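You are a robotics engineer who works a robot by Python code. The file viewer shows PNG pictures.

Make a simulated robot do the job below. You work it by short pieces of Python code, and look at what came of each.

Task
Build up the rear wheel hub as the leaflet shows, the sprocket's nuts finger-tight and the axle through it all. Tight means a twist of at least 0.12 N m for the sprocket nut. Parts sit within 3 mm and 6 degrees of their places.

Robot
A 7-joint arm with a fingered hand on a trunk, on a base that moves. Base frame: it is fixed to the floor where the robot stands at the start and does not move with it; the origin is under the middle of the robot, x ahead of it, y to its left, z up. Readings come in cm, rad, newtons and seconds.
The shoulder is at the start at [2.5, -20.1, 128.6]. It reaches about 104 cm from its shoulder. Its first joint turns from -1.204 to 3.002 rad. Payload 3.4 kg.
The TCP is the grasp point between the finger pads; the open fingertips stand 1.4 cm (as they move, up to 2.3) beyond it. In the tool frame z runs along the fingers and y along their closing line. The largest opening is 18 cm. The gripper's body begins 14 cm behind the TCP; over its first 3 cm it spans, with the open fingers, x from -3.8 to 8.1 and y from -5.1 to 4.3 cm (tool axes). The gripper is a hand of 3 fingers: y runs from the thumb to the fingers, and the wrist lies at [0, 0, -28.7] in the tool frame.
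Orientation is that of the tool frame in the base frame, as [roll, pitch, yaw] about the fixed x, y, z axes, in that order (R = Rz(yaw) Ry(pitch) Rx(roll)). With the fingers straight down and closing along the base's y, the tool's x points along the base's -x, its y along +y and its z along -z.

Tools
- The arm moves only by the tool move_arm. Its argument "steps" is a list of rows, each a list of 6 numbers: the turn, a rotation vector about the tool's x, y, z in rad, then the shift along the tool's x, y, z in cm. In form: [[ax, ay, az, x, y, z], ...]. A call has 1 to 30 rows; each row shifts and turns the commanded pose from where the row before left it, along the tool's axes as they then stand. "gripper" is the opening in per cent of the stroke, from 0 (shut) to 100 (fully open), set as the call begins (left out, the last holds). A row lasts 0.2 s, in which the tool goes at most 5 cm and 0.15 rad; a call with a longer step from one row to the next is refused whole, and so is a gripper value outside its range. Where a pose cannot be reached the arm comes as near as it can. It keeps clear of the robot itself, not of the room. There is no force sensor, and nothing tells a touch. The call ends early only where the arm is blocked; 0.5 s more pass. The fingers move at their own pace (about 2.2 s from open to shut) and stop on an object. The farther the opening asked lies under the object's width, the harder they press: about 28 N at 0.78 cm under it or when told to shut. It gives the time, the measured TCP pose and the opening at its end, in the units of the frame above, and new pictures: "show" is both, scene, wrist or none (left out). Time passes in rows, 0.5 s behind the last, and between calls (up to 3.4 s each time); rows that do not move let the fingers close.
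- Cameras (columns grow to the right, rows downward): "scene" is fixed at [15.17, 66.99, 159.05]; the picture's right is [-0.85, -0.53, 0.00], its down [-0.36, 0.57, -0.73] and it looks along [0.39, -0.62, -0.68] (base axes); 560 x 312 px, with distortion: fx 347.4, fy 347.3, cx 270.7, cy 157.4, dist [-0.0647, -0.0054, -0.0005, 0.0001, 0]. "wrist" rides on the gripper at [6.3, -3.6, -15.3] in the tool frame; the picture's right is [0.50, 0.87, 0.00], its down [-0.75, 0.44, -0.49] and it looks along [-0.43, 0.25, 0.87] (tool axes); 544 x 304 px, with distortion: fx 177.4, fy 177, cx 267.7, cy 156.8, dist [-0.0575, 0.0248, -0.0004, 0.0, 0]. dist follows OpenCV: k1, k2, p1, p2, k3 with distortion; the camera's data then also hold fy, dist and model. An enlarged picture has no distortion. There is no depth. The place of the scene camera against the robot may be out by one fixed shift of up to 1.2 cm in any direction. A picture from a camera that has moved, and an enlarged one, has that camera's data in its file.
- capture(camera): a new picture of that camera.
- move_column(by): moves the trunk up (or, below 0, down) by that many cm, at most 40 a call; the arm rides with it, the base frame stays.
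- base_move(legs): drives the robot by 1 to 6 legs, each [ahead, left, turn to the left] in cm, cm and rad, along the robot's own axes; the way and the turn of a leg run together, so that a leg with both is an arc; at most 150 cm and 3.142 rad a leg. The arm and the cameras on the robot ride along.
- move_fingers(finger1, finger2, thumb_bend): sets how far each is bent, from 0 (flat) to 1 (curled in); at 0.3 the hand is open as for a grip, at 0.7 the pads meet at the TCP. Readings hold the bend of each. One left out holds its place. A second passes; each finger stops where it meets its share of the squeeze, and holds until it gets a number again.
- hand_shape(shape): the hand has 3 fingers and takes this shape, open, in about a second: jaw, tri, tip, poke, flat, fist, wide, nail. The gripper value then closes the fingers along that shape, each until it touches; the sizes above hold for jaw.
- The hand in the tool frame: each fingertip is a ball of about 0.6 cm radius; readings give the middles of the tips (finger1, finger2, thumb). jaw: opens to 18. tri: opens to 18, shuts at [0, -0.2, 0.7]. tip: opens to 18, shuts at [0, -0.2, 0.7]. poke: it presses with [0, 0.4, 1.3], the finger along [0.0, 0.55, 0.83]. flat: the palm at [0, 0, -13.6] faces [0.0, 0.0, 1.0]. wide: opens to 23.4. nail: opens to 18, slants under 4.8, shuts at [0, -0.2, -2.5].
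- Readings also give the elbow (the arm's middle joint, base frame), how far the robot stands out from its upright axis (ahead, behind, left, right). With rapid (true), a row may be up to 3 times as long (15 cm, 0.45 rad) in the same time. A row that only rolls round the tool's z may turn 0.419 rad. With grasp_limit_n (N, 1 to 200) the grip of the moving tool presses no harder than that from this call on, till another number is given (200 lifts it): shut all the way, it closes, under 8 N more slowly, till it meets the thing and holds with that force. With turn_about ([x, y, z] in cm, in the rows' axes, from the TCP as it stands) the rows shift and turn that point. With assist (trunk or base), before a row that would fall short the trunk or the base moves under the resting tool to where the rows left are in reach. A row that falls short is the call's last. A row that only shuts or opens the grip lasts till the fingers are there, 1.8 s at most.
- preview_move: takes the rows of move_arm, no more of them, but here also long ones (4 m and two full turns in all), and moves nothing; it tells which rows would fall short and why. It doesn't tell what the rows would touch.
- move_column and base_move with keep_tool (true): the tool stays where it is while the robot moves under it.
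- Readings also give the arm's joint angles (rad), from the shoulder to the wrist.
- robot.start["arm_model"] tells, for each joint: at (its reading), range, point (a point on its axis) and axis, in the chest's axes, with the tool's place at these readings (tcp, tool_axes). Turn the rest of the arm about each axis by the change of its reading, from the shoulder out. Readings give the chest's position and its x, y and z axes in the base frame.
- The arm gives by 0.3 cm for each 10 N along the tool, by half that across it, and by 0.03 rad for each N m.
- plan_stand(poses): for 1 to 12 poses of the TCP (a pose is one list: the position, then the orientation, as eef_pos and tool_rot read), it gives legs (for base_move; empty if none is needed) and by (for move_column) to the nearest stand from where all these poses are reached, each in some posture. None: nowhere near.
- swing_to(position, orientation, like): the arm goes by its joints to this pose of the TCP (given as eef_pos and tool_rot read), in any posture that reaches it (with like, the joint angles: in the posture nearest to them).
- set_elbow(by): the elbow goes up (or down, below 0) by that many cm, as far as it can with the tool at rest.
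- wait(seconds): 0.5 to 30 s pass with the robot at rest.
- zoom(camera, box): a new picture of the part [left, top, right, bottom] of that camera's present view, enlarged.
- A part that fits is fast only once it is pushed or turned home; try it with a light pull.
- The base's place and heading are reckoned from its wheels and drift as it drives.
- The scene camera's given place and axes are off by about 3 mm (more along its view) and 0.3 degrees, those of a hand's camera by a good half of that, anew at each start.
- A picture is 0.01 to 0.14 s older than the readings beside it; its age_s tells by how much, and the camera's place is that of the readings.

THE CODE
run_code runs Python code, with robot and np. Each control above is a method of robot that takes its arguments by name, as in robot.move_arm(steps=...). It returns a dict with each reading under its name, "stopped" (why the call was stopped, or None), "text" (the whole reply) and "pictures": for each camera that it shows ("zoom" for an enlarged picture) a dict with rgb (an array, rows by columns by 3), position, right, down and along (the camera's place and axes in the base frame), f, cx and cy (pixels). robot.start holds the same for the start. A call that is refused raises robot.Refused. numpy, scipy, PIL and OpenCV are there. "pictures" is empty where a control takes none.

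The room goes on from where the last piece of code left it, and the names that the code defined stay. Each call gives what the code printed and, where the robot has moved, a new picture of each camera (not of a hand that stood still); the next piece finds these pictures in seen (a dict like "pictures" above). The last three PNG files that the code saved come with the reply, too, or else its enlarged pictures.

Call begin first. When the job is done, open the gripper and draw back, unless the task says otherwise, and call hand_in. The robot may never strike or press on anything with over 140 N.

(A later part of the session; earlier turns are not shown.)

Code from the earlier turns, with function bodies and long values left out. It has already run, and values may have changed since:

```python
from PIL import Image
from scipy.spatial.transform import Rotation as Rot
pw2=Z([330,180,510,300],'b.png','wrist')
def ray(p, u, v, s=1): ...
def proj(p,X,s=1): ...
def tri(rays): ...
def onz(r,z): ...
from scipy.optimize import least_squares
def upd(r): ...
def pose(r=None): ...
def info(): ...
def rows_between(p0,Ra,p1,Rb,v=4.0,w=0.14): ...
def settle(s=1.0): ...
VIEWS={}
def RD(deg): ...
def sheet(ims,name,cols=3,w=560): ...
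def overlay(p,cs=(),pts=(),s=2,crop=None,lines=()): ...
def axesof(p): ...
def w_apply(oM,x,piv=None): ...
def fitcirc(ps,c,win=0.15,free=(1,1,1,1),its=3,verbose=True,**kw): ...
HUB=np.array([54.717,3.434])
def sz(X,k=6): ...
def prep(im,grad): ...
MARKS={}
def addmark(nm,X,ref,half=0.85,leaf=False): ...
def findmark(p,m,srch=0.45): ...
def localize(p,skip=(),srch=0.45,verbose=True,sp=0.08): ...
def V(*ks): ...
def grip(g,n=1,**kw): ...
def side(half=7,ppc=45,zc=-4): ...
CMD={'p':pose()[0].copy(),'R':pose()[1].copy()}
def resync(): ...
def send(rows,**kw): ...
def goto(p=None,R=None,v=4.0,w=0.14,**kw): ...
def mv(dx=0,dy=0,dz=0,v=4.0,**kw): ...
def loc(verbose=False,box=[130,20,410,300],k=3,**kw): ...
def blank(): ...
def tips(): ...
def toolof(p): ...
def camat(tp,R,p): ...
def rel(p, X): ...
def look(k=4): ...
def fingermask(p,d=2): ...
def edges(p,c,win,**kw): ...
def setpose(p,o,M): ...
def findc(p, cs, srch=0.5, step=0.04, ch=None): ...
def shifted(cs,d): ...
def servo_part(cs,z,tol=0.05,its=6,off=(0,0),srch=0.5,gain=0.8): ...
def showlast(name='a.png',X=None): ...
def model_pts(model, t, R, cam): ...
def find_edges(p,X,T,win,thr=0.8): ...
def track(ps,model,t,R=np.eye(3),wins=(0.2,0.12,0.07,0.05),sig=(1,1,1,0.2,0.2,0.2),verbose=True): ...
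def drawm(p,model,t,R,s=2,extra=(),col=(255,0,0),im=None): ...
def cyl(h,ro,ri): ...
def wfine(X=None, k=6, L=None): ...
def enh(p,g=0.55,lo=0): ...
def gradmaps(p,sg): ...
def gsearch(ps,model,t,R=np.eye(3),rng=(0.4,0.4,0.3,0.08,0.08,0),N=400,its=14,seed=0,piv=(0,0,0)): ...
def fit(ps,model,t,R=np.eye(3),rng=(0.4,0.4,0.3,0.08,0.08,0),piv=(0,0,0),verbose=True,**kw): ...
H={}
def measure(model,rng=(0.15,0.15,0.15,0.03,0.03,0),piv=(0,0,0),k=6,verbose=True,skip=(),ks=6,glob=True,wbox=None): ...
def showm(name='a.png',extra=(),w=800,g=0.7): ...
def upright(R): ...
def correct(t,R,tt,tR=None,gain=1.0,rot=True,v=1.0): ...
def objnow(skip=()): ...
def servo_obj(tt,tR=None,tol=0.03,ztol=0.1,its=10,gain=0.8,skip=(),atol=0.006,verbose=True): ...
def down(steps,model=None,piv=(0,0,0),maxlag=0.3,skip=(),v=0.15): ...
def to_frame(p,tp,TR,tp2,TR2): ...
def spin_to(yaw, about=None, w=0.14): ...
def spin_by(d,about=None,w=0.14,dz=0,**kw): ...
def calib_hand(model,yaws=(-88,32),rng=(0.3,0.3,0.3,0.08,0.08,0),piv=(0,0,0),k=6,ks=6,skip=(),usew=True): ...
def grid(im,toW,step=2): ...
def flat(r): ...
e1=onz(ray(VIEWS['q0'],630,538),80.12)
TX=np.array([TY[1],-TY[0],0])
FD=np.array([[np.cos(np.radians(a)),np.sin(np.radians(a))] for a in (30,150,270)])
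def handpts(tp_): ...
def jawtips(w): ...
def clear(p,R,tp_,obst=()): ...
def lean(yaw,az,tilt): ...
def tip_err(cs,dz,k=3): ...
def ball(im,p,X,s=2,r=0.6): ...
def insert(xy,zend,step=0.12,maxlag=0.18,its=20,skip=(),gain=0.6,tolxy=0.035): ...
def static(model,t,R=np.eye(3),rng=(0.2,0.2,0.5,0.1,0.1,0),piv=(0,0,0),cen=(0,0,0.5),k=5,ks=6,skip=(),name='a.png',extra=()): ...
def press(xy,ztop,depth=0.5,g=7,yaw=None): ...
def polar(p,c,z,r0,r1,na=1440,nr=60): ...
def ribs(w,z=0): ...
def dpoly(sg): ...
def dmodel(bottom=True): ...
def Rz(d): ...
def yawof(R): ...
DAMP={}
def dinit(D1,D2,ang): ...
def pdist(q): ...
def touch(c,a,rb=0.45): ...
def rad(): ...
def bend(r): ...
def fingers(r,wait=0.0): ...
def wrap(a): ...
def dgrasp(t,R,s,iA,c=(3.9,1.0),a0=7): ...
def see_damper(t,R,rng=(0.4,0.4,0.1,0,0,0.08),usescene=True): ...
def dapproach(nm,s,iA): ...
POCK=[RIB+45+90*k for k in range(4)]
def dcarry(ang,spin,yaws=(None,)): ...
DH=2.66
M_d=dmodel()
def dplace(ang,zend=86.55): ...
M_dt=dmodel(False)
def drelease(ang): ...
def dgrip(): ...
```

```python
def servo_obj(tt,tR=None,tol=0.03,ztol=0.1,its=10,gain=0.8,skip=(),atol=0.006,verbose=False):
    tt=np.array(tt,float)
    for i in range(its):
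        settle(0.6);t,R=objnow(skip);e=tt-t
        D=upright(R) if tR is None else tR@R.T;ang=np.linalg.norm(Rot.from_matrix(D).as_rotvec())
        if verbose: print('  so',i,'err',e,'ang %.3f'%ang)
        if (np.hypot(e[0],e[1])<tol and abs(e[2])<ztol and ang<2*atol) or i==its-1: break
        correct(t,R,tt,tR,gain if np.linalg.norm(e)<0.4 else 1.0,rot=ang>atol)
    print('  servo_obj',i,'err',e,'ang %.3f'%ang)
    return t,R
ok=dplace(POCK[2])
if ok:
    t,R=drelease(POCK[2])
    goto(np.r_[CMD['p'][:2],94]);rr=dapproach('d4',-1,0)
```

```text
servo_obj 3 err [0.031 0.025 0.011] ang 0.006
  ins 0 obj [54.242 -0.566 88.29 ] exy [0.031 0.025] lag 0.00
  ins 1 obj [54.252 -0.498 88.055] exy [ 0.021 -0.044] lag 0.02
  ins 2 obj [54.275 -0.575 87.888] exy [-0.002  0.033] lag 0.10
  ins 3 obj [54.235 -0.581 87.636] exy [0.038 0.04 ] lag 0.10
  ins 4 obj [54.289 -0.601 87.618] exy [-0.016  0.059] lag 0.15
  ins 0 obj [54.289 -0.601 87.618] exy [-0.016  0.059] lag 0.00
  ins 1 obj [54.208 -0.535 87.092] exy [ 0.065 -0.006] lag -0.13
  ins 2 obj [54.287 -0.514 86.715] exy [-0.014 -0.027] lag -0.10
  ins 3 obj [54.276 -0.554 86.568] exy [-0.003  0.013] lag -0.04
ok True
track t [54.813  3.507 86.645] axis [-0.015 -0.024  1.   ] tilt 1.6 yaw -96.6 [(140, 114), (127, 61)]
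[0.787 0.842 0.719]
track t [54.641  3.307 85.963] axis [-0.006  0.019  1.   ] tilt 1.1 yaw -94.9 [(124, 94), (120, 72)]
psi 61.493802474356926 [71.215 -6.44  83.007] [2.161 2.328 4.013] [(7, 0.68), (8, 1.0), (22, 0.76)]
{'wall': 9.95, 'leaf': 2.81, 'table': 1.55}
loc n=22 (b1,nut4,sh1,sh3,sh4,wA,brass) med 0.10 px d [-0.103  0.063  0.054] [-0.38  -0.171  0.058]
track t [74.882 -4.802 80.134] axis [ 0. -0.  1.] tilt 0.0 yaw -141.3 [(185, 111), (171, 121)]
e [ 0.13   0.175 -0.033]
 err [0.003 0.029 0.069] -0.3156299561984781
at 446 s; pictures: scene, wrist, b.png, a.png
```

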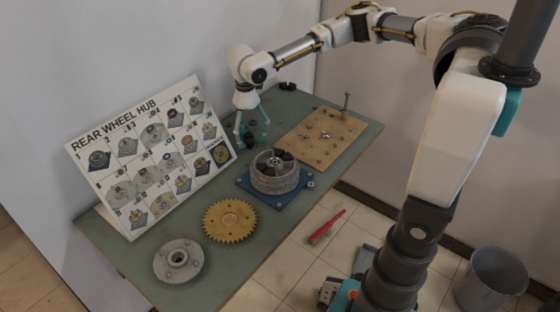

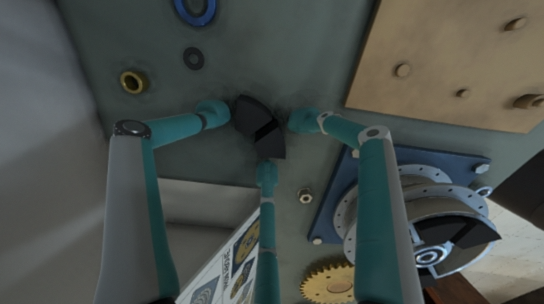

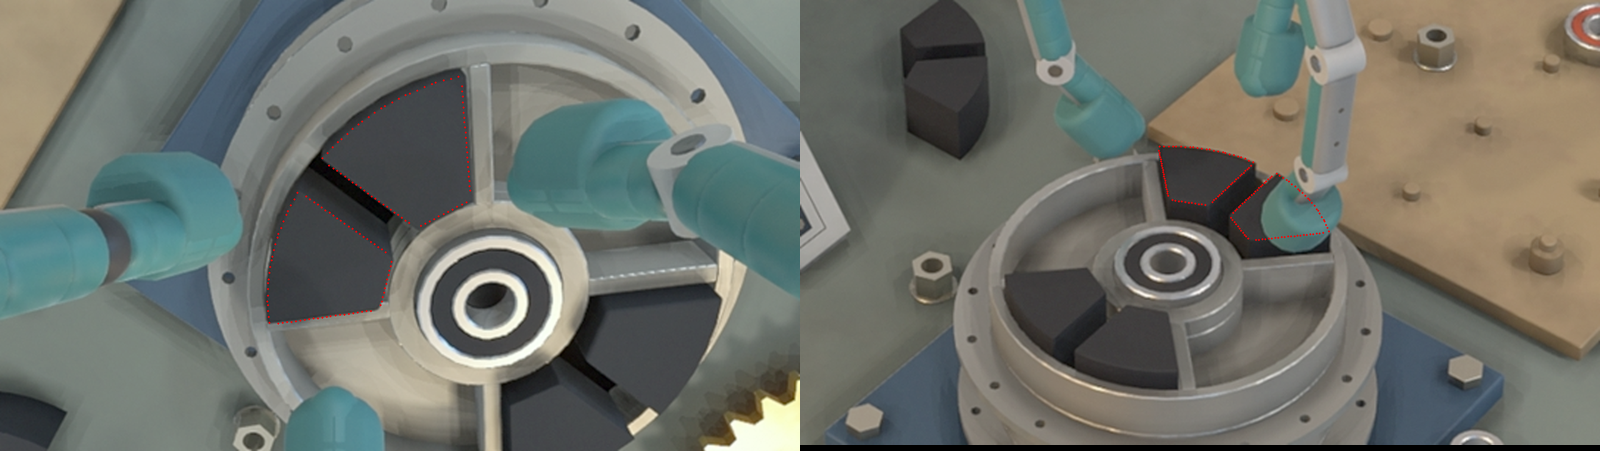

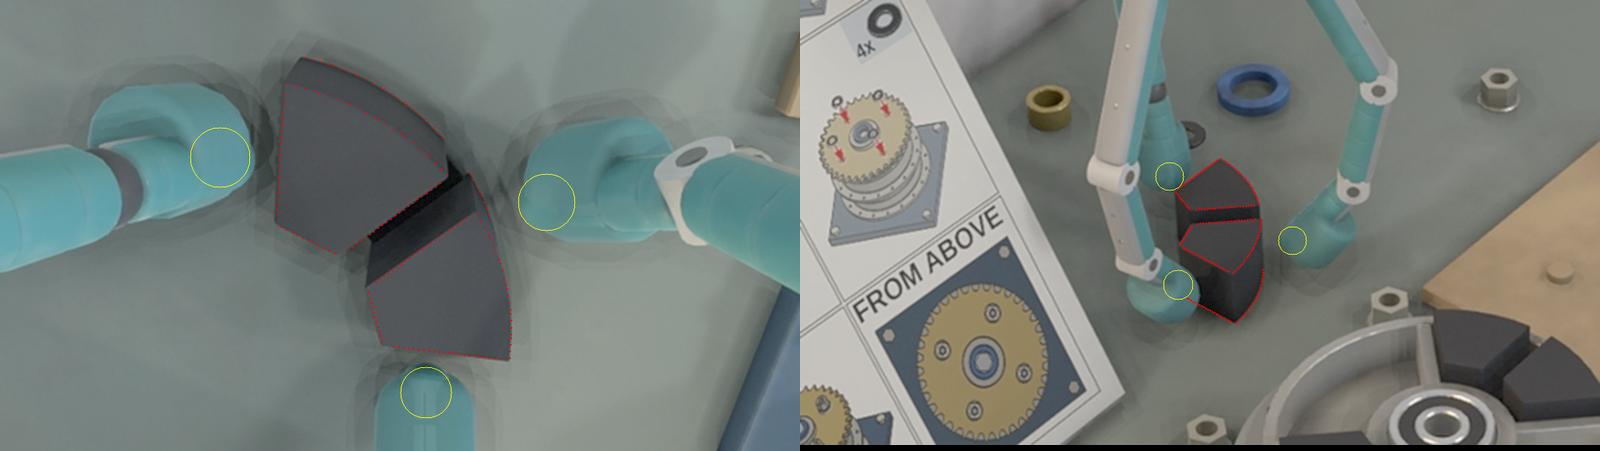

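```python
dgrip()
t,R=dcarry(POCK[1],-45)
Image.open('a.png').save('c.png')
ok=dplace(POCK[1],87.15)
```

```text
[-0.031 -0.068 -0.093] [0.81 0.79 0.81]
[-0.031 -0.068 -0.223] [0.81 0.79 0.68]
track t [74.983 -4.834 81.767] axis [ 0.003 -0.007  1.   ] tilt 0.4 yaw -141.5 [(144, 118)]
moved in hand [ 0.09  -0.001 -0.045]
loc n=28 (b2,collar,nut4,nut3,sh1,sh2,sh3,sh4) med 0.11 px d [-0.009 -0.038  0.149] [-0.03   0.511  0.189]
track t [54.734  3.147 89.833] axis [-0.023  0.009  1.   ] tilt 1.4 yaw 172.7 [(139, 116), (160, 96)]
in tool [-3.136 -2.548  2.741] [ 0.03   0.016 -0.999]
  servo_obj 6 err [-0.002 -0.016 -0.008] ang 0.005
  ins 0 obj [50.744  3.894 88.308] exy [-0.002 -0.016] lag 0.00
  ins 1 obj [50.784  3.872 88.076] exy [-0.043  0.006] lag 0.02
  ins 2 obj [50.683  3.894 87.756] exy [ 0.058 -0.016] lag -0.05
  ins 3 obj [50.732  3.87  87.646] exy [0.01  0.008] lag 0.04
  ins 4 obj [50.772  3.857 87.523] exy [-0.03   0.022] lag -0.00
  ins 0 obj [50.772  3.857 87.523] exy [-0.031  0.022] lag 0.00
  ins 1 obj [50.733  3.969 87.306] exy [ 0.009 -0.091] lag 0.18
  ins 2 obj [50.746  3.905 87.311] exy [-0.004 -0.027] lag 0.19
  ins 3 obj [50.746  3.904 87.311] exy [-0.005 -0.026] lag 0.19
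  ins 4 obj [50.746  3.903 87.311] exy [-0.005 -0.025] lag 0.19
  ins 5 obj [50.765  3.86  87.299] exy [-0.023  0.018] lag 0.18
ok False
track t [54.703  3.404 87.271] axis [0.004 0.016 1.   ] tilt 1.0 yaw 173.8 [(116, 98), (170, 90)]
at 477 s; pictures: scene, wrist, b.png, c.png, a.png
```

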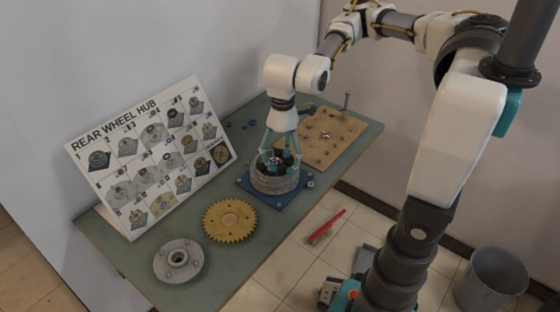

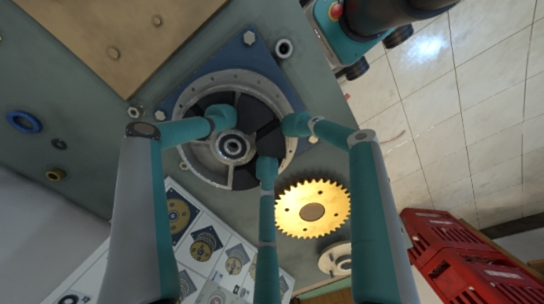

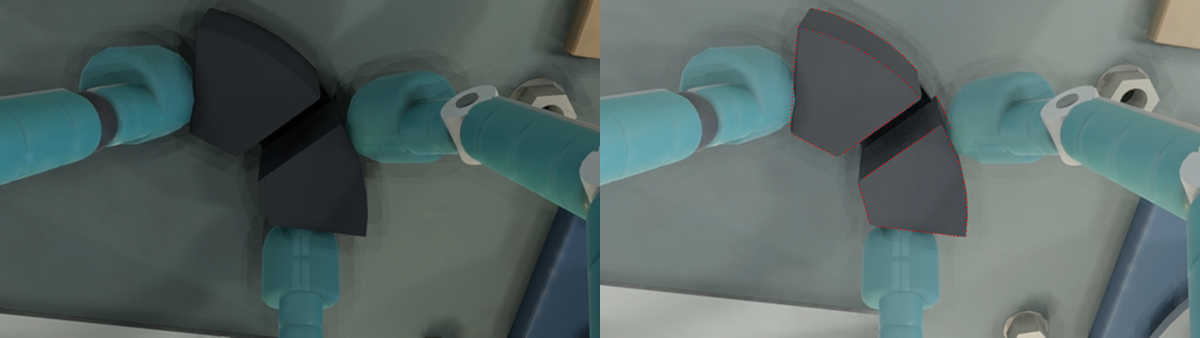

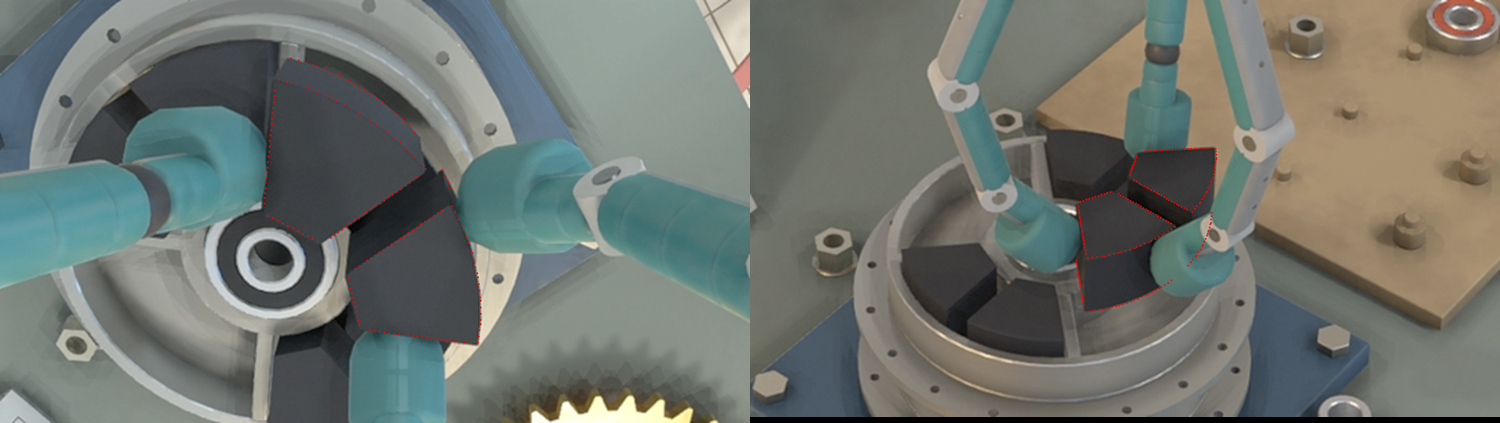

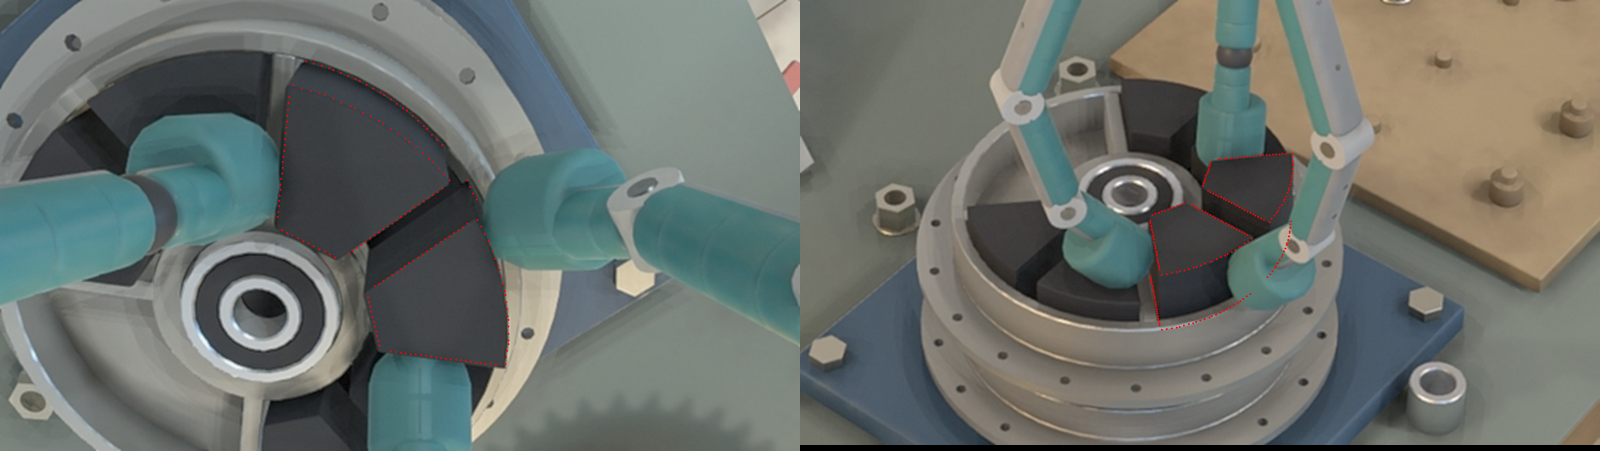

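```python
mv(dz=0.25,v=0.3);t,R=drelease(POCK[1])
goto(np.r_[CMD['p'][:2],95])
psi,P_,rr,cc,T_=dgrasp(*DAMP['d1'],-1,2);h=handpts(np.c_[FD*(rr+0.6)[:,None],[0.72]*3]);X=h[:,:3]@RD(psi).T+P_;dw=-(X-e1)@TX-h[:,3]
print(psi,P_,'fingers',dw[:72].min(),'body',dw[72:])
print(robot.preview_move(steps=rows_between(CMD['p'],CMD['R'],P_,RD(psi)))['text'])
goto([72,-40,93],RD(psi));settle();info()
p,R=pose();s_=sz(p+[0,0,22],3);im=overlay(s_,[np.r_[p[:2],p[2]+z,r_] for z,r_ in ((16,5.2),(28.7,5.5),(33,5.5))]);Image.fromarray(im).save('a.png')
```

```text
[0.619 0.542 0.737]
track t [54.791  3.343 86.218] axis [-0.037  0.006  0.999] tilt 2.1 yaw 172.9 [(126, 82), (128, 69)]
15.21999108287065 [ 77.252 -44.921  83.028] fingers 1.9643339488806872 body [2.264 2.264 2.864 2.864 0.464 0.464 9.952]
every row is in reach
fingertips at the last pose, as now bent (base frame): [[74.6, -44.5, 82.4], [79.6, -42.9, 82.2], [78.7, -49.7, 82.3]]
t 486.7 pos [ 72.35 -40.05  92.91] yaw 15.4 zaxis [-0.007 -0.002 -1.   ] w 5.11 q [ 1.44  1.06 -1.53  1.44  1.51 -1.48 -1.46] elb [36.0, -42.84, 125.66] base [12.03, 8.71, 0.0] chest [12.88, 8.19, 128.7]
at 487 s; pictures: scene, wrist, b.png, a.png
```

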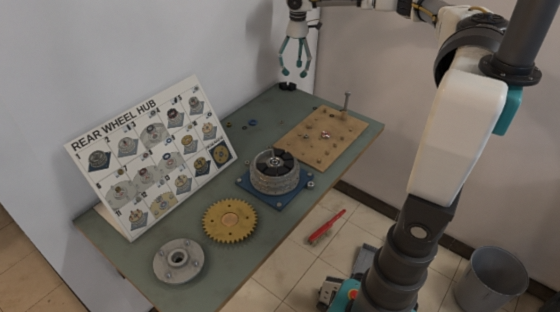

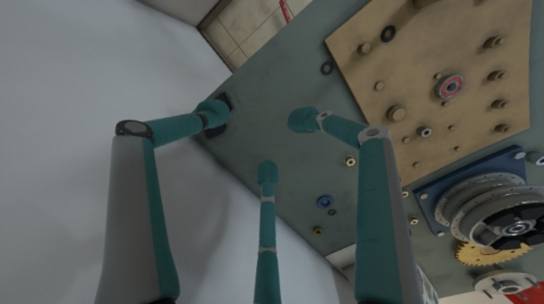

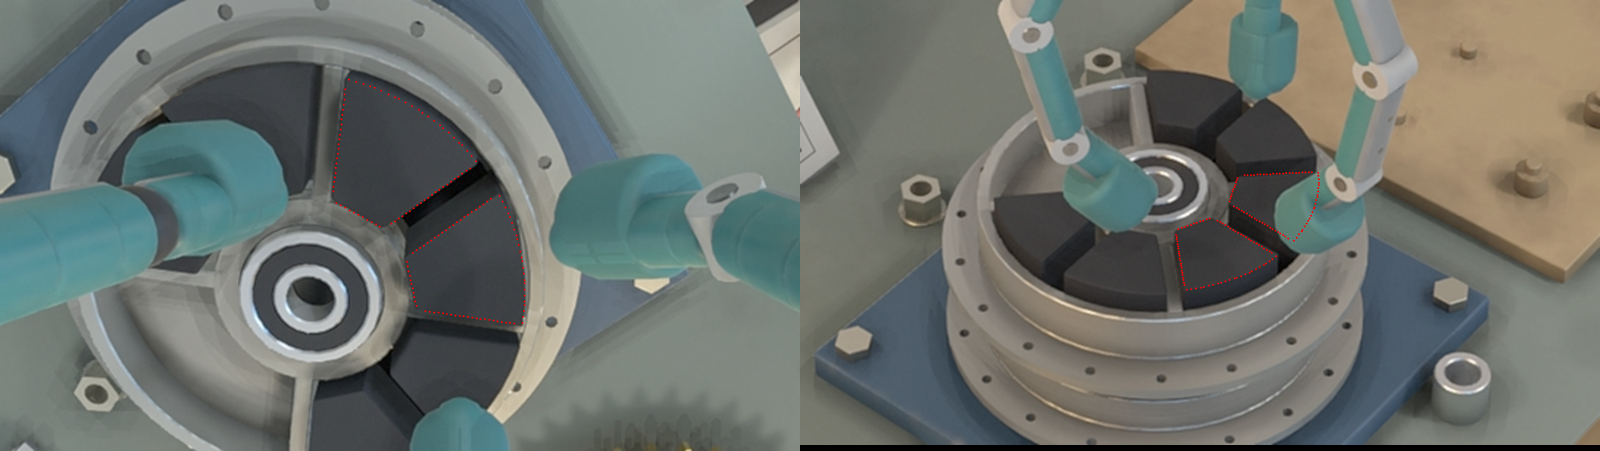

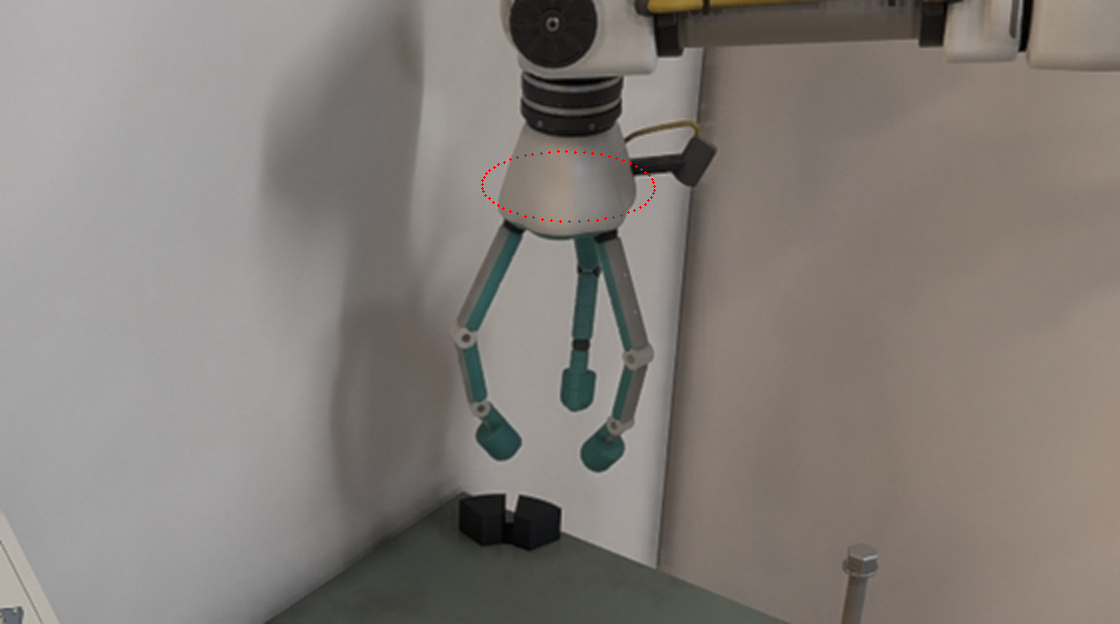

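```python
def localize(p,skip=(),srch=0.45,verbose=True,sp=0.12):
    base=(np.array(p['position']),axesof(p));piv=p['pose'][0];q=p
    for it in range(2):
        ob={k:findmark(q,m,srch) for k,m in MARKS.items() if k not in skip};ob={k:v for k,v in ob.items() if v is not None}
        if len(ob)==0:
            if verbose: print('localize: no marks')
            p['nloc']=0;return p
        X=np.array([MARKS[k]['X'] for k in ob]);uv=np.array(list(ob.values()));wt=np.array([0.5 if k[0]=='L' else 1 for k in ob])[:,None]
        def f(y,sc):
            r=((proj(setpose(p,*w_apply(base,y,piv)),X)-uv)*wt/(sc*p['f']/520)).ravel();r=np.sign(r)*np.sqrt(np.log1p(r*r))
            return np.r_[r,y[:3]/sp,y[3:]/0.001]
        y=np.zeros(6)
        for sc in ((2.0,0.7,0.25) if len(ob)>1 else (1.5,)): y=least_squares(f,y,x_scale=[1,1,1,.03,.03,.03],args=(sc,)).x
        q=setpose(p,*w_apply(base,y,piv))
    e=np.linalg.norm(np.atleast_2d(proj(q,X))-uv,axis=1)
    q['corr']=y;q['nloc']=len(ob);q['tpose']=(piv+y[:3],Rot.from_rotvec(y[3:]).as_matrix()@p['pose'][1])
    if verbose: print('loc n=%d (%s) med %.2f px'%(len(ob),','.join(k for k in ob if k[0]!='L'),np.median(e)),'d',y[:3],y[3:]*1000)
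    return q
rr=dapproach('d1',-1,2)
```

```text
psi 15.21999108287065 [ 77.252 -44.921  83.028] [2.328 4.013 2.161] [(8, 1.0), (22, 0.76), (7, 0.68)]
{'wall': 0.46, 'leaf': 38.66, 'table': 1.57}
localize: no marks
track t [ 76.963 -41.144  80.11 ] axis [-0.  0.  1.] tilt 0.0 yaw -67.9 [(179, 125), (117, 10)]
e [ 0.088 -0.039 -0.124]
 err [-0.024 -0.099  0.065] -0.3502581333799526
 err [ 0.047  0.095 -0.006] -0.2962608519192713
 err [-0.013  0.026 -0.056] -0.42573118464997606
at 497 s; pictures: scene, wrist, a.png
```

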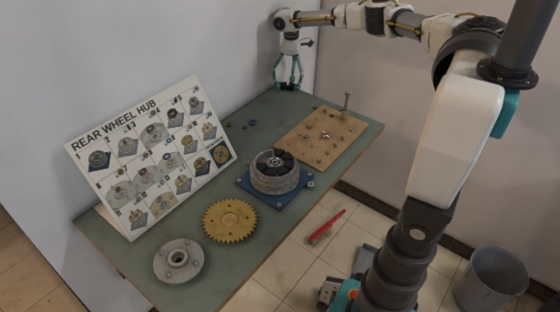

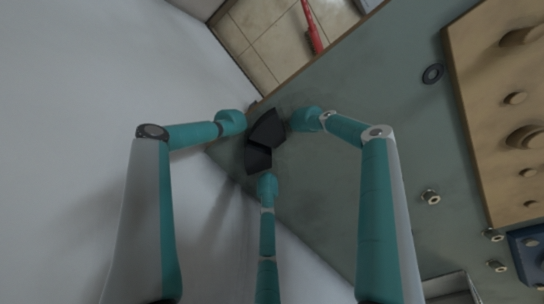

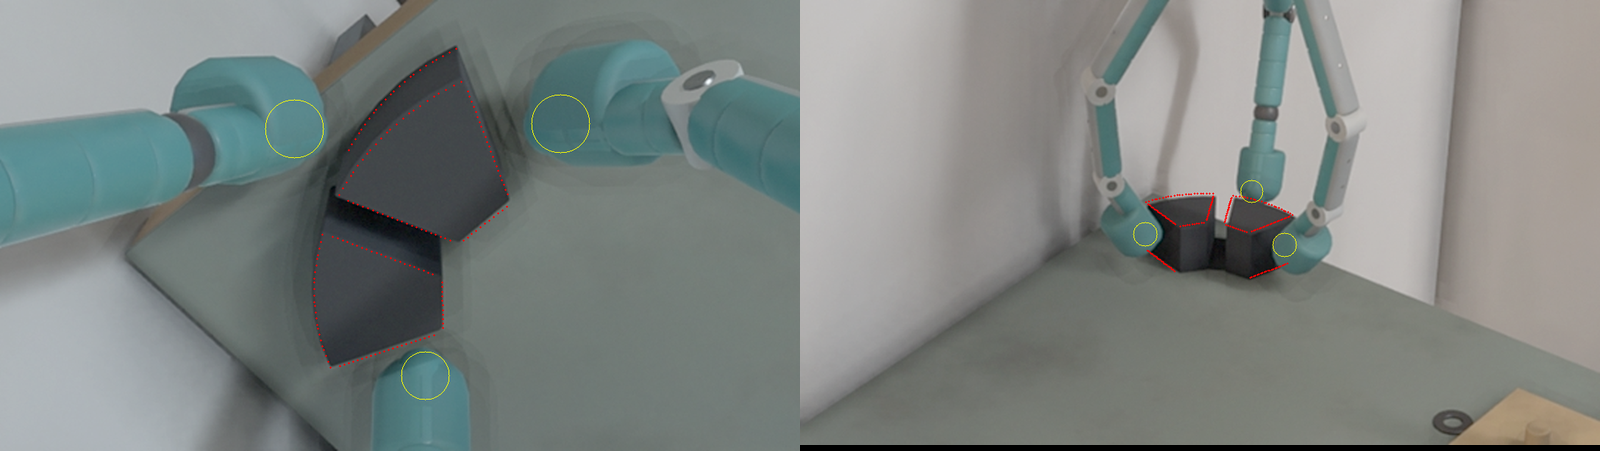

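```python
dgrip();mv(-3,1,2,v=1.5)
t,R=dcarry(POCK[3],61)
Image.open('a.png').save('c.png')
ok=dplace(POCK[3],87.35)
```

```text
[-0.158 -0.103 -0.191] [0.72 0.63 0.8 ]
[-0.158 -0.103 -0.191] [0.72 0.63 0.8 ]
track t [ 76.878 -41.332  81.854] axis [ 0.009 -0.     1.   ] tilt 0.5 yaw -67.8 [(149, 113)]
moved in hand [ 0.068 -0.038 -0.073]
loc n=7 (b1,b2,nut4,sh1,sh3,sh4) med 0.06 px d [-0.046 -0.027  0.122] [ 0.379 -0.019  0.035]
track t [54.719  3.383 89.556] axis [-0.029  0.006  1.   ] tilt 1.7 yaw -6.6 [(121, 91), (113, 86)]
in tool [-0.66   3.961  3.144] [ 0.002  0.029 -1.   ]
  servo_obj 4 err [-0.008 -0.024 -0.066] ang 0.006
  ins 0 obj [58.7    3.014 88.366] exy [-0.008 -0.024] lag 0.00
  ins 1 obj [58.763  3.01  88.035] exy [-0.07 -0.02] lag -0.08
  ins 2 obj [58.659  3.023 87.798] exy [ 0.033 -0.033] lag -0.07
  ins 3 obj [58.656  2.942 87.575] exy [0.037 0.048] lag -0.05
  ins 0 obj [58.656  2.941 87.575] exy [0.037 0.048] lag 0.00
  ins 1 obj [58.642  2.988 87.355] exy [0.05  0.002] lag 0.04
ok True
track t [54.709  3.437 87.369] axis [0.005 0.002 1.   ] tilt 0.3 yaw -6.6 [(123, 76), (95, 72)]
at 523 s; pictures: scene, wrist, b.png, c.png, a.png
```

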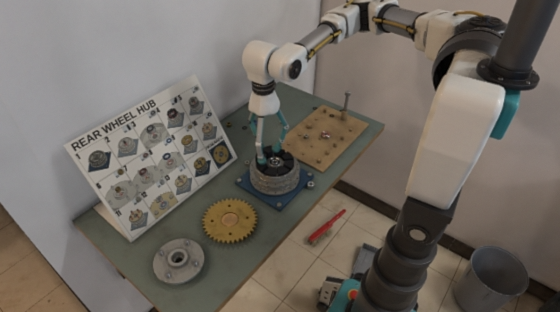

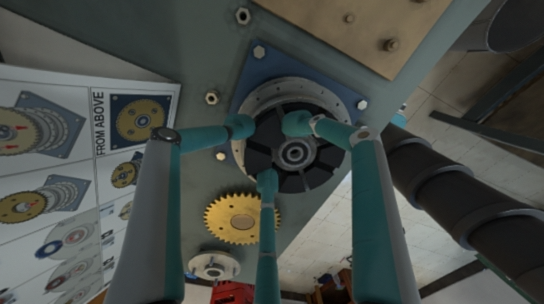

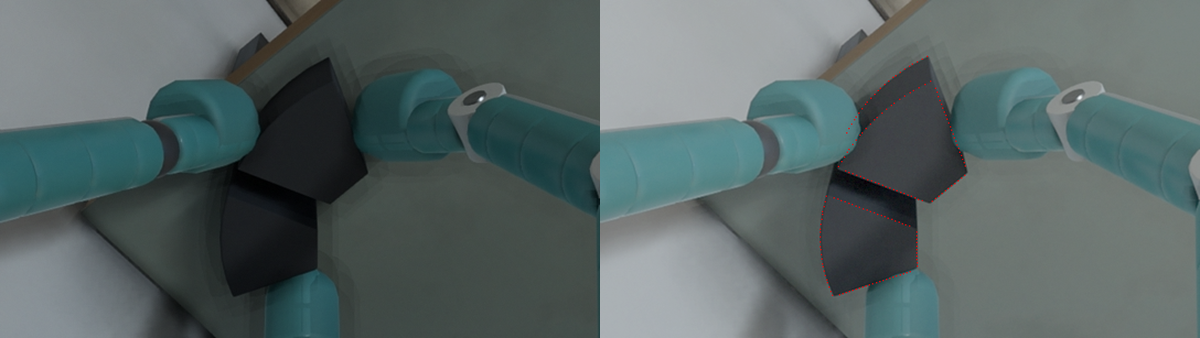

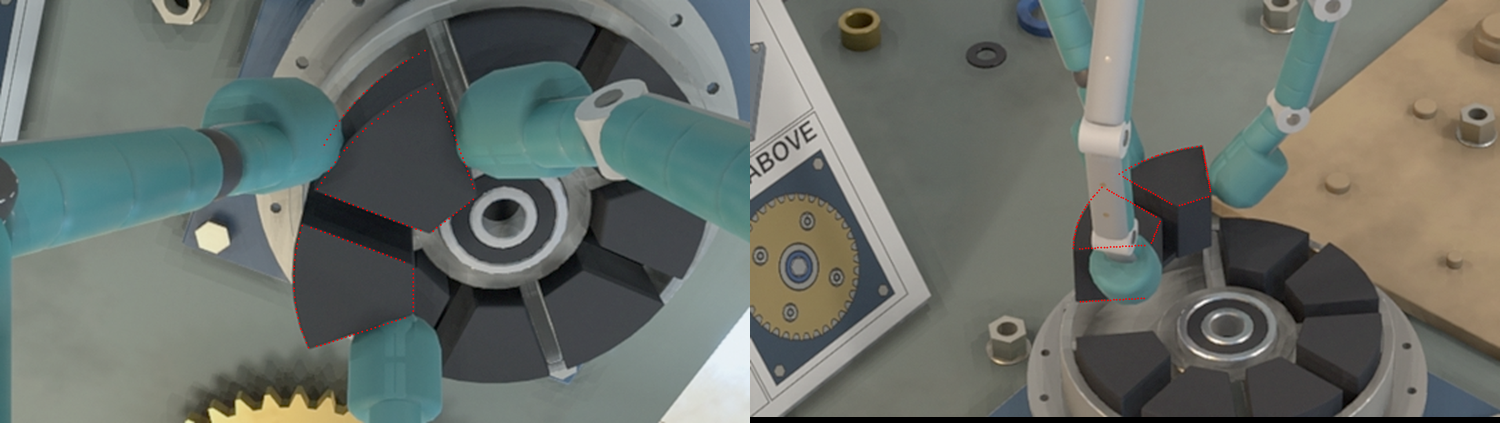

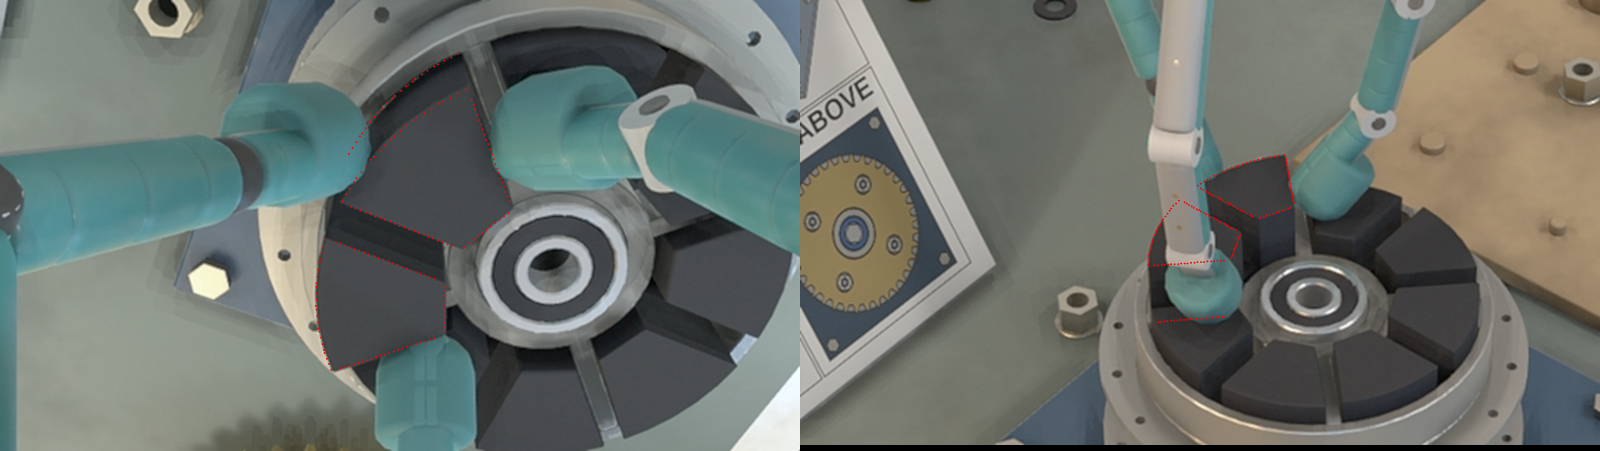

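```python
t,R=drelease(POCK[3])
upd(robot.hand_shape(shape='tri')) if False else None
goto([*HUB,97]);upd(robot.hand_shape(shape='tri'));ps=[]
for yaw in (32,-88):
    spin_to(yaw);goto([*HUB,95],RD(yaw));settle();L=loc(True);ps.append(wfine([*HUB,88.6],2.6,L=L))
goto([50,-10,102]);settle();ps.append(sz([*HUB,88.6]))
DF=[fit(ps,M_dt,[*HUB,86.05],Rz(a),rng=(0.2,0.2,0.3,0.05,0.05,0.04),piv=(4,0,2.6)) for a in POCK]
for t,R in DF: print((t+R@[4,0,DH]).round(2))
ims=[]
for p in ps:
    im=None
    for t,R in DF: im=drawm(enh(p,0.6),M_dt,t,R,im=im)
    ims.append(im)
sheet(ims,'a.png',2,800)
```

```text
[0.702 0.727 0.759]
track t [54.824  3.442 85.985] axis [-0.027  0.012  1.   ] tilt 1.7 yaw -7.8 [(133, 105), (109, 75)]
loc n=38 (b1,b2,b3,collar,nut4,nut3,sh1,sh2,sh3,sh4) med 0.08 px d [ 0.002 -0.03   0.047] [0.809 0.892 0.961]
loc n=16 (b1,b2,collar,nut4,nut3,nut2,red,wA,wC,brass,peg0,peg1,peg2,peg3) med 0.11 px d [0.019 0.029 0.103] [ 0.257  0.398 -0.02 ]
track t [54.719  3.358 86.086] axis [-0.015  0.025  1.   ] tilt 1.7 yaw 83.6 [(154, 91), (145, 80), (151, 115)]
track t [54.702  3.352 86.092] axis [-0.006 -0.005  1.   ] tilt 0.5 yaw 172.9 [(148, 93), (146, 49), (145, 87)]
track t [54.628  3.25  85.922] axis [0.01  0.033 0.999] tilt 2.0 yaw -96.0 [(156, 64), (157, 96), (157, 97)]
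track t [54.855  3.448 85.944] axis [-0.034  0.013  0.999] tilt 2.1 yaw -7.9 [(148, 121), (156, 85), (152, 105)]
[55.12  7.4  88.65]
[50.72  3.83 88.73]
[54.23 -0.64 88.72]
[58.72  2.93 88.75]
at 540 s; pictures: scene, wrist, b.png, a.png
```

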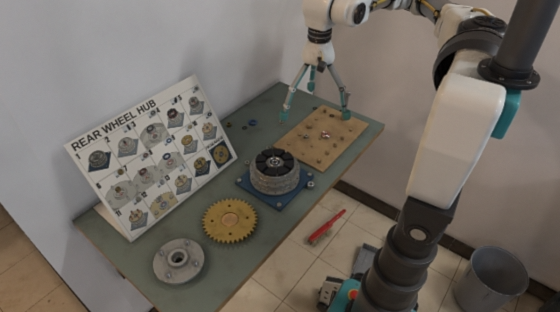

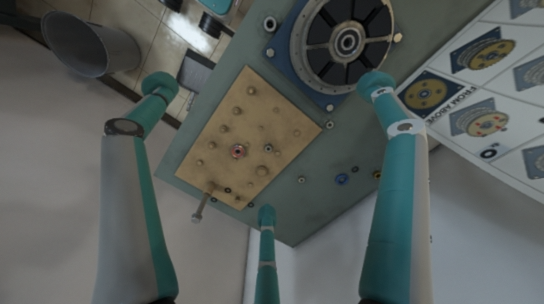

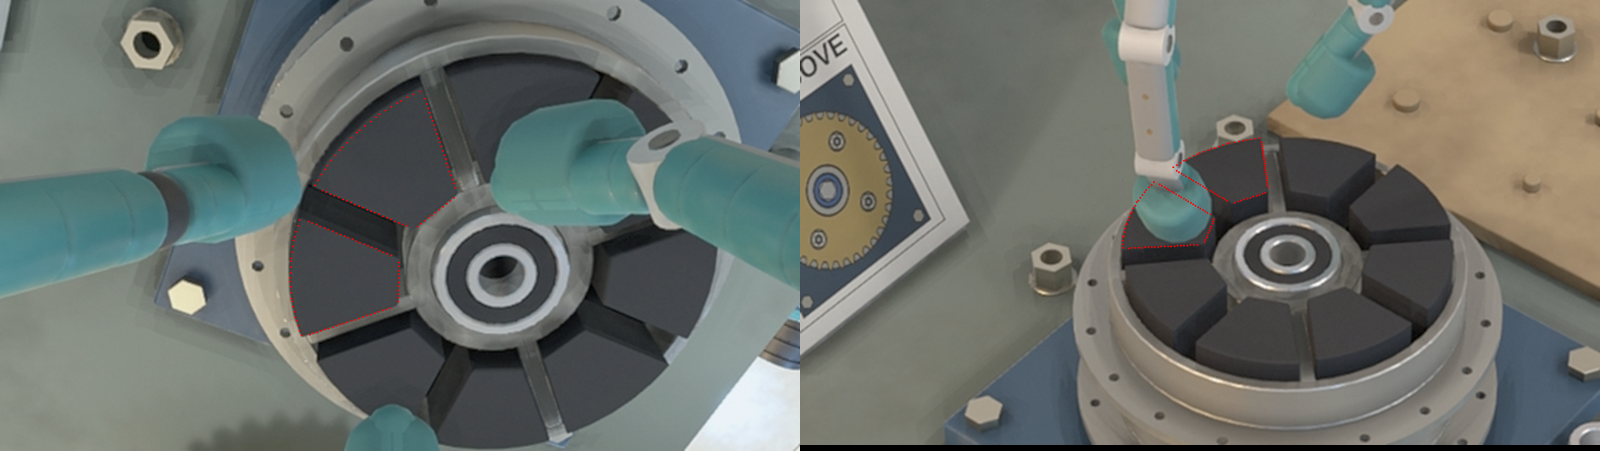

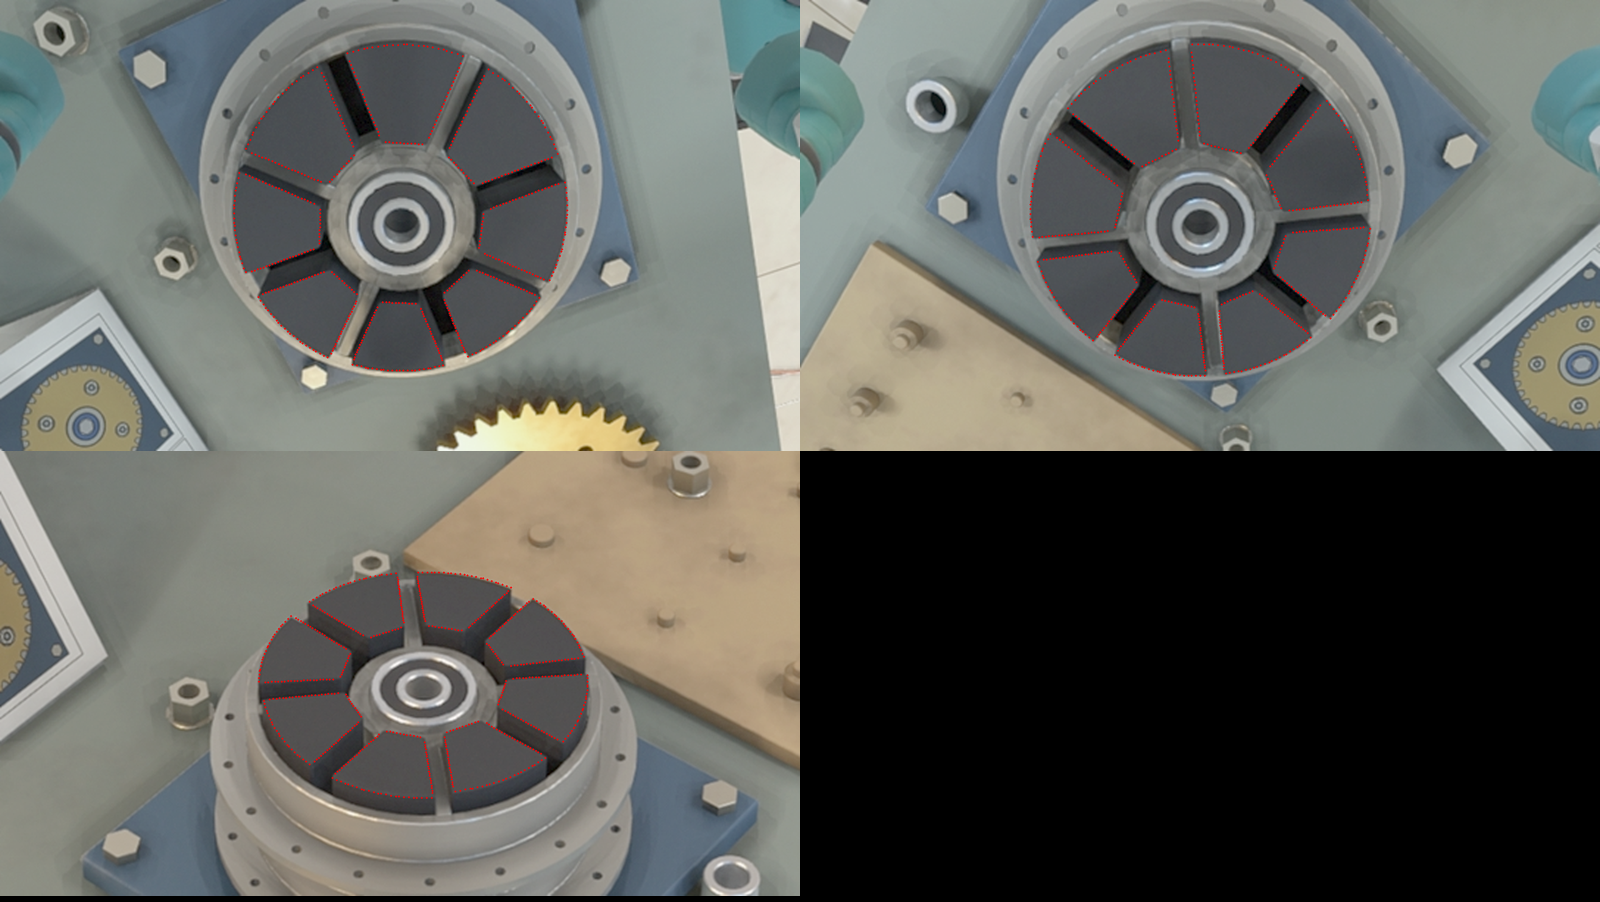

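```python
goto([56,15,102],RD(-20))
CV=[]
for pos,R_ in [([58,36,96],RD(0)),([58,38,96],RD(-100)),([56,30,95],RD(60))]:
    goto(pos,R_);settle();info();L=loc(True,box=[110,0,430,304]);CV.append(wfine([59,41,83],2.6,L=L));VIEWS['c%d'%len(CV)]=L
goto([52,12,102],RD(30));settle();CV.append(sz([59,41,83],5))
sheet([enh(p,0.8) for p in CV],'a.png',2,800)
```

```text
t 545.9 pos [58.01 35.58 95.44] yaw 0.3 zaxis [-0.004 -0.008 -1.   ] w 18.0 q [ 1.48 -0.2  -1.57  1.47  1.46 -1.59  0.09] elb [51.24, -0.23, 124.33] base [12.04, 8.71, 0.0] chest [12.85, 8.97, 128.56]
loc n=20 (sh1,sh2,sh3,sh4) med 0.12 px d [ 0.014 -0.336  0.016] [ 0.289  0.11  -0.908]
t 549.9 pos [58.06 37.67 95.68] yaw -99.9 zaxis [-0.003 -0.01  -1.   ] w 18.0 q [ 1.41 -0.27 -1.51  1.38  1.38 -1.66  1.8 ] elb [49.92, 1.99, 122.51] base [12.04, 8.71, 0.0] chest [12.8, 8.82, 128.9]
loc n=50 (b1,b3,collar,nut4,nut3,nut1,nut2,sh1,sh2,sh3,sh4,peg0,peg1,peg2) med 0.07 px d [ 0.004 -0.219 -0.033] [0.313 0.043 0.415]
t 556.2 pos [56.01 29.71 94.61] yaw 60.4 zaxis [-0.004 -0.002 -1.   ] w 18.0 q [ 1.49 -0.03 -1.62  1.72  1.47 -1.55 -0.87] elb [52.48, -6.56, 124.92] base [12.03, 8.71, 0.0] chest [12.94, 8.77, 128.8]
loc n=9 (sh1,sh2,sh3,sh4) med 0.25 px d [ 0.067 -0.369  0.04 ] [-0.68   0.45   0.432]
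at 559 s; pictures: scene, wrist, a.png
```

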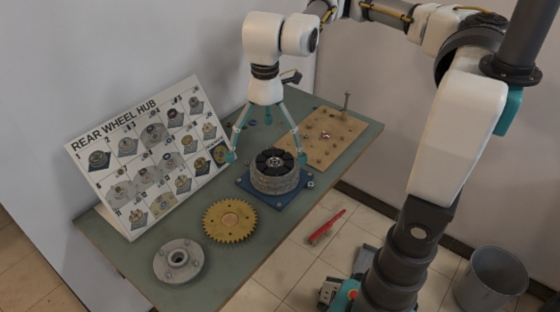

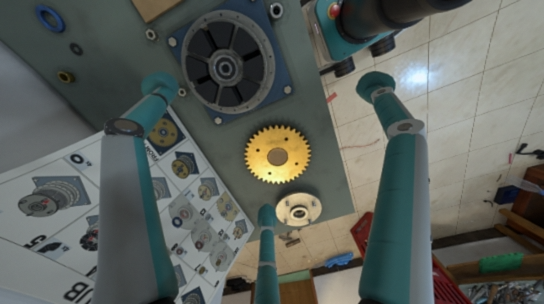

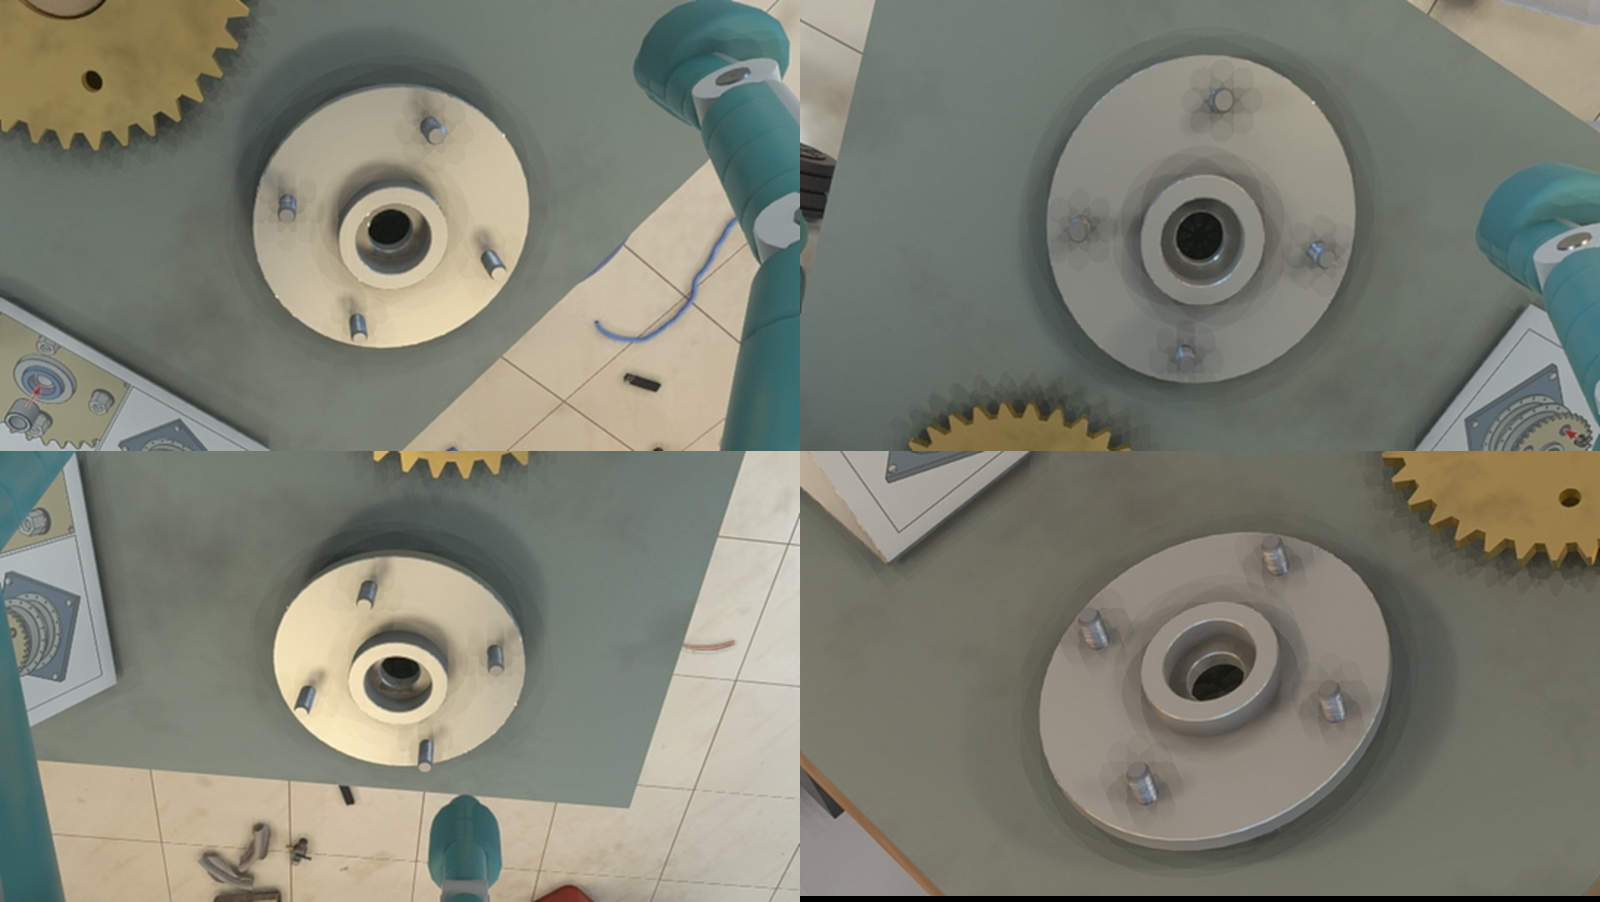

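```python
def pxw(p,u,v,W=800): k=p['rgb'].shape[1]/W;return ray(p,(u+0.5)*k-0.5,(v+0.5)*k-0.5)
Xb,res=tri([pxw(CV[0],394,245),pxw(CV[1],403,241),pxw(CV[2],398,683-451),pxw(CV[3],409,661-451)]);print(Xb,res)
CC={}
for nm,c,win in [('bossO',[*Xb,2.3],0.2),('bossI',[*Xb,1.58],0.2),('disc',[Xb[0],Xb[1],Xb[2]-1.5,6.15],0.25),('bore',[Xb[0],Xb[1],Xb[2]-1.3,0.98],0.2)]:
    print(nm,end=' ');CC[nm]=fitcirc(CV,c,win,its=4)
cx=CC['bossO']
sv=[(pxw(CV[3],1273-800,544-451)),(pxw(CV[3],1329-800,688-451)),(pxw(CV[3],1138-800,770-451)),(pxw(CV[3],1091-800,615-451))]
STUD=[]
for r_ in sv:
    X=onz(r_,cx[2]+0.2);c=fitcirc(CV,[*X,0.34],0.12,its=4,n=36);STUD.append(c);print('   r',np.hypot(*(c[:2]-cx[:2])),'ang',np.degrees(np.arctan2(*(c[:2]-cx[:2])[::-1])))
sheet([overlay(enh(p,0.8),list(CC.values())+STUD) for p in CV],'a.png',2,800)
ims=[overlay(enh(VIEWS[k],0.6),[],s=4,crop=([59,40,82],280)) for k in ('h3','h5')]+[overlay(enh(pw2,0.6),[],s=3,crop=([59,40,82],280))]
sheet(ims,'b.png',3,560)
```

```text
[59.255 40.819 84.088] [0.167, 0.035, 0.104, 0.052]
bossO circle [59.202 40.771 84.128  2.369] n 288 inl 204 med 0.016
bossI circle [59.202 40.774 84.151  1.617] n 283 inl 222 med 0.012
disc circle [59.206 40.757 82.958  6.146] n 288 inl 250 med 0.011
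bore circle [59.188 40.746 82.945  0.962] n 249 inl 165 med 0.018
circle [60.482 36.125 84.489  0.359] n 95 inl 64 med 0.017
   r 4.819611266663118 ang -74.59763311047294
circle [54.748 39.462 84.298  0.393] n 77 inl 46 med 0.015
   r 4.642471458320044 ang -163.6169029023518
circle [58.272 45.259 84.167  0.392] n 86 inl 49 med 0.021
   r 4.5837248669933395 ang 101.71289261790679
circle [63.87  41.869 84.517  0.339] n 93 inl 63 med 0.015
   r 4.795648525341269 ang 13.231106631480563
at 559 s; pictures: a.png, b.png
```

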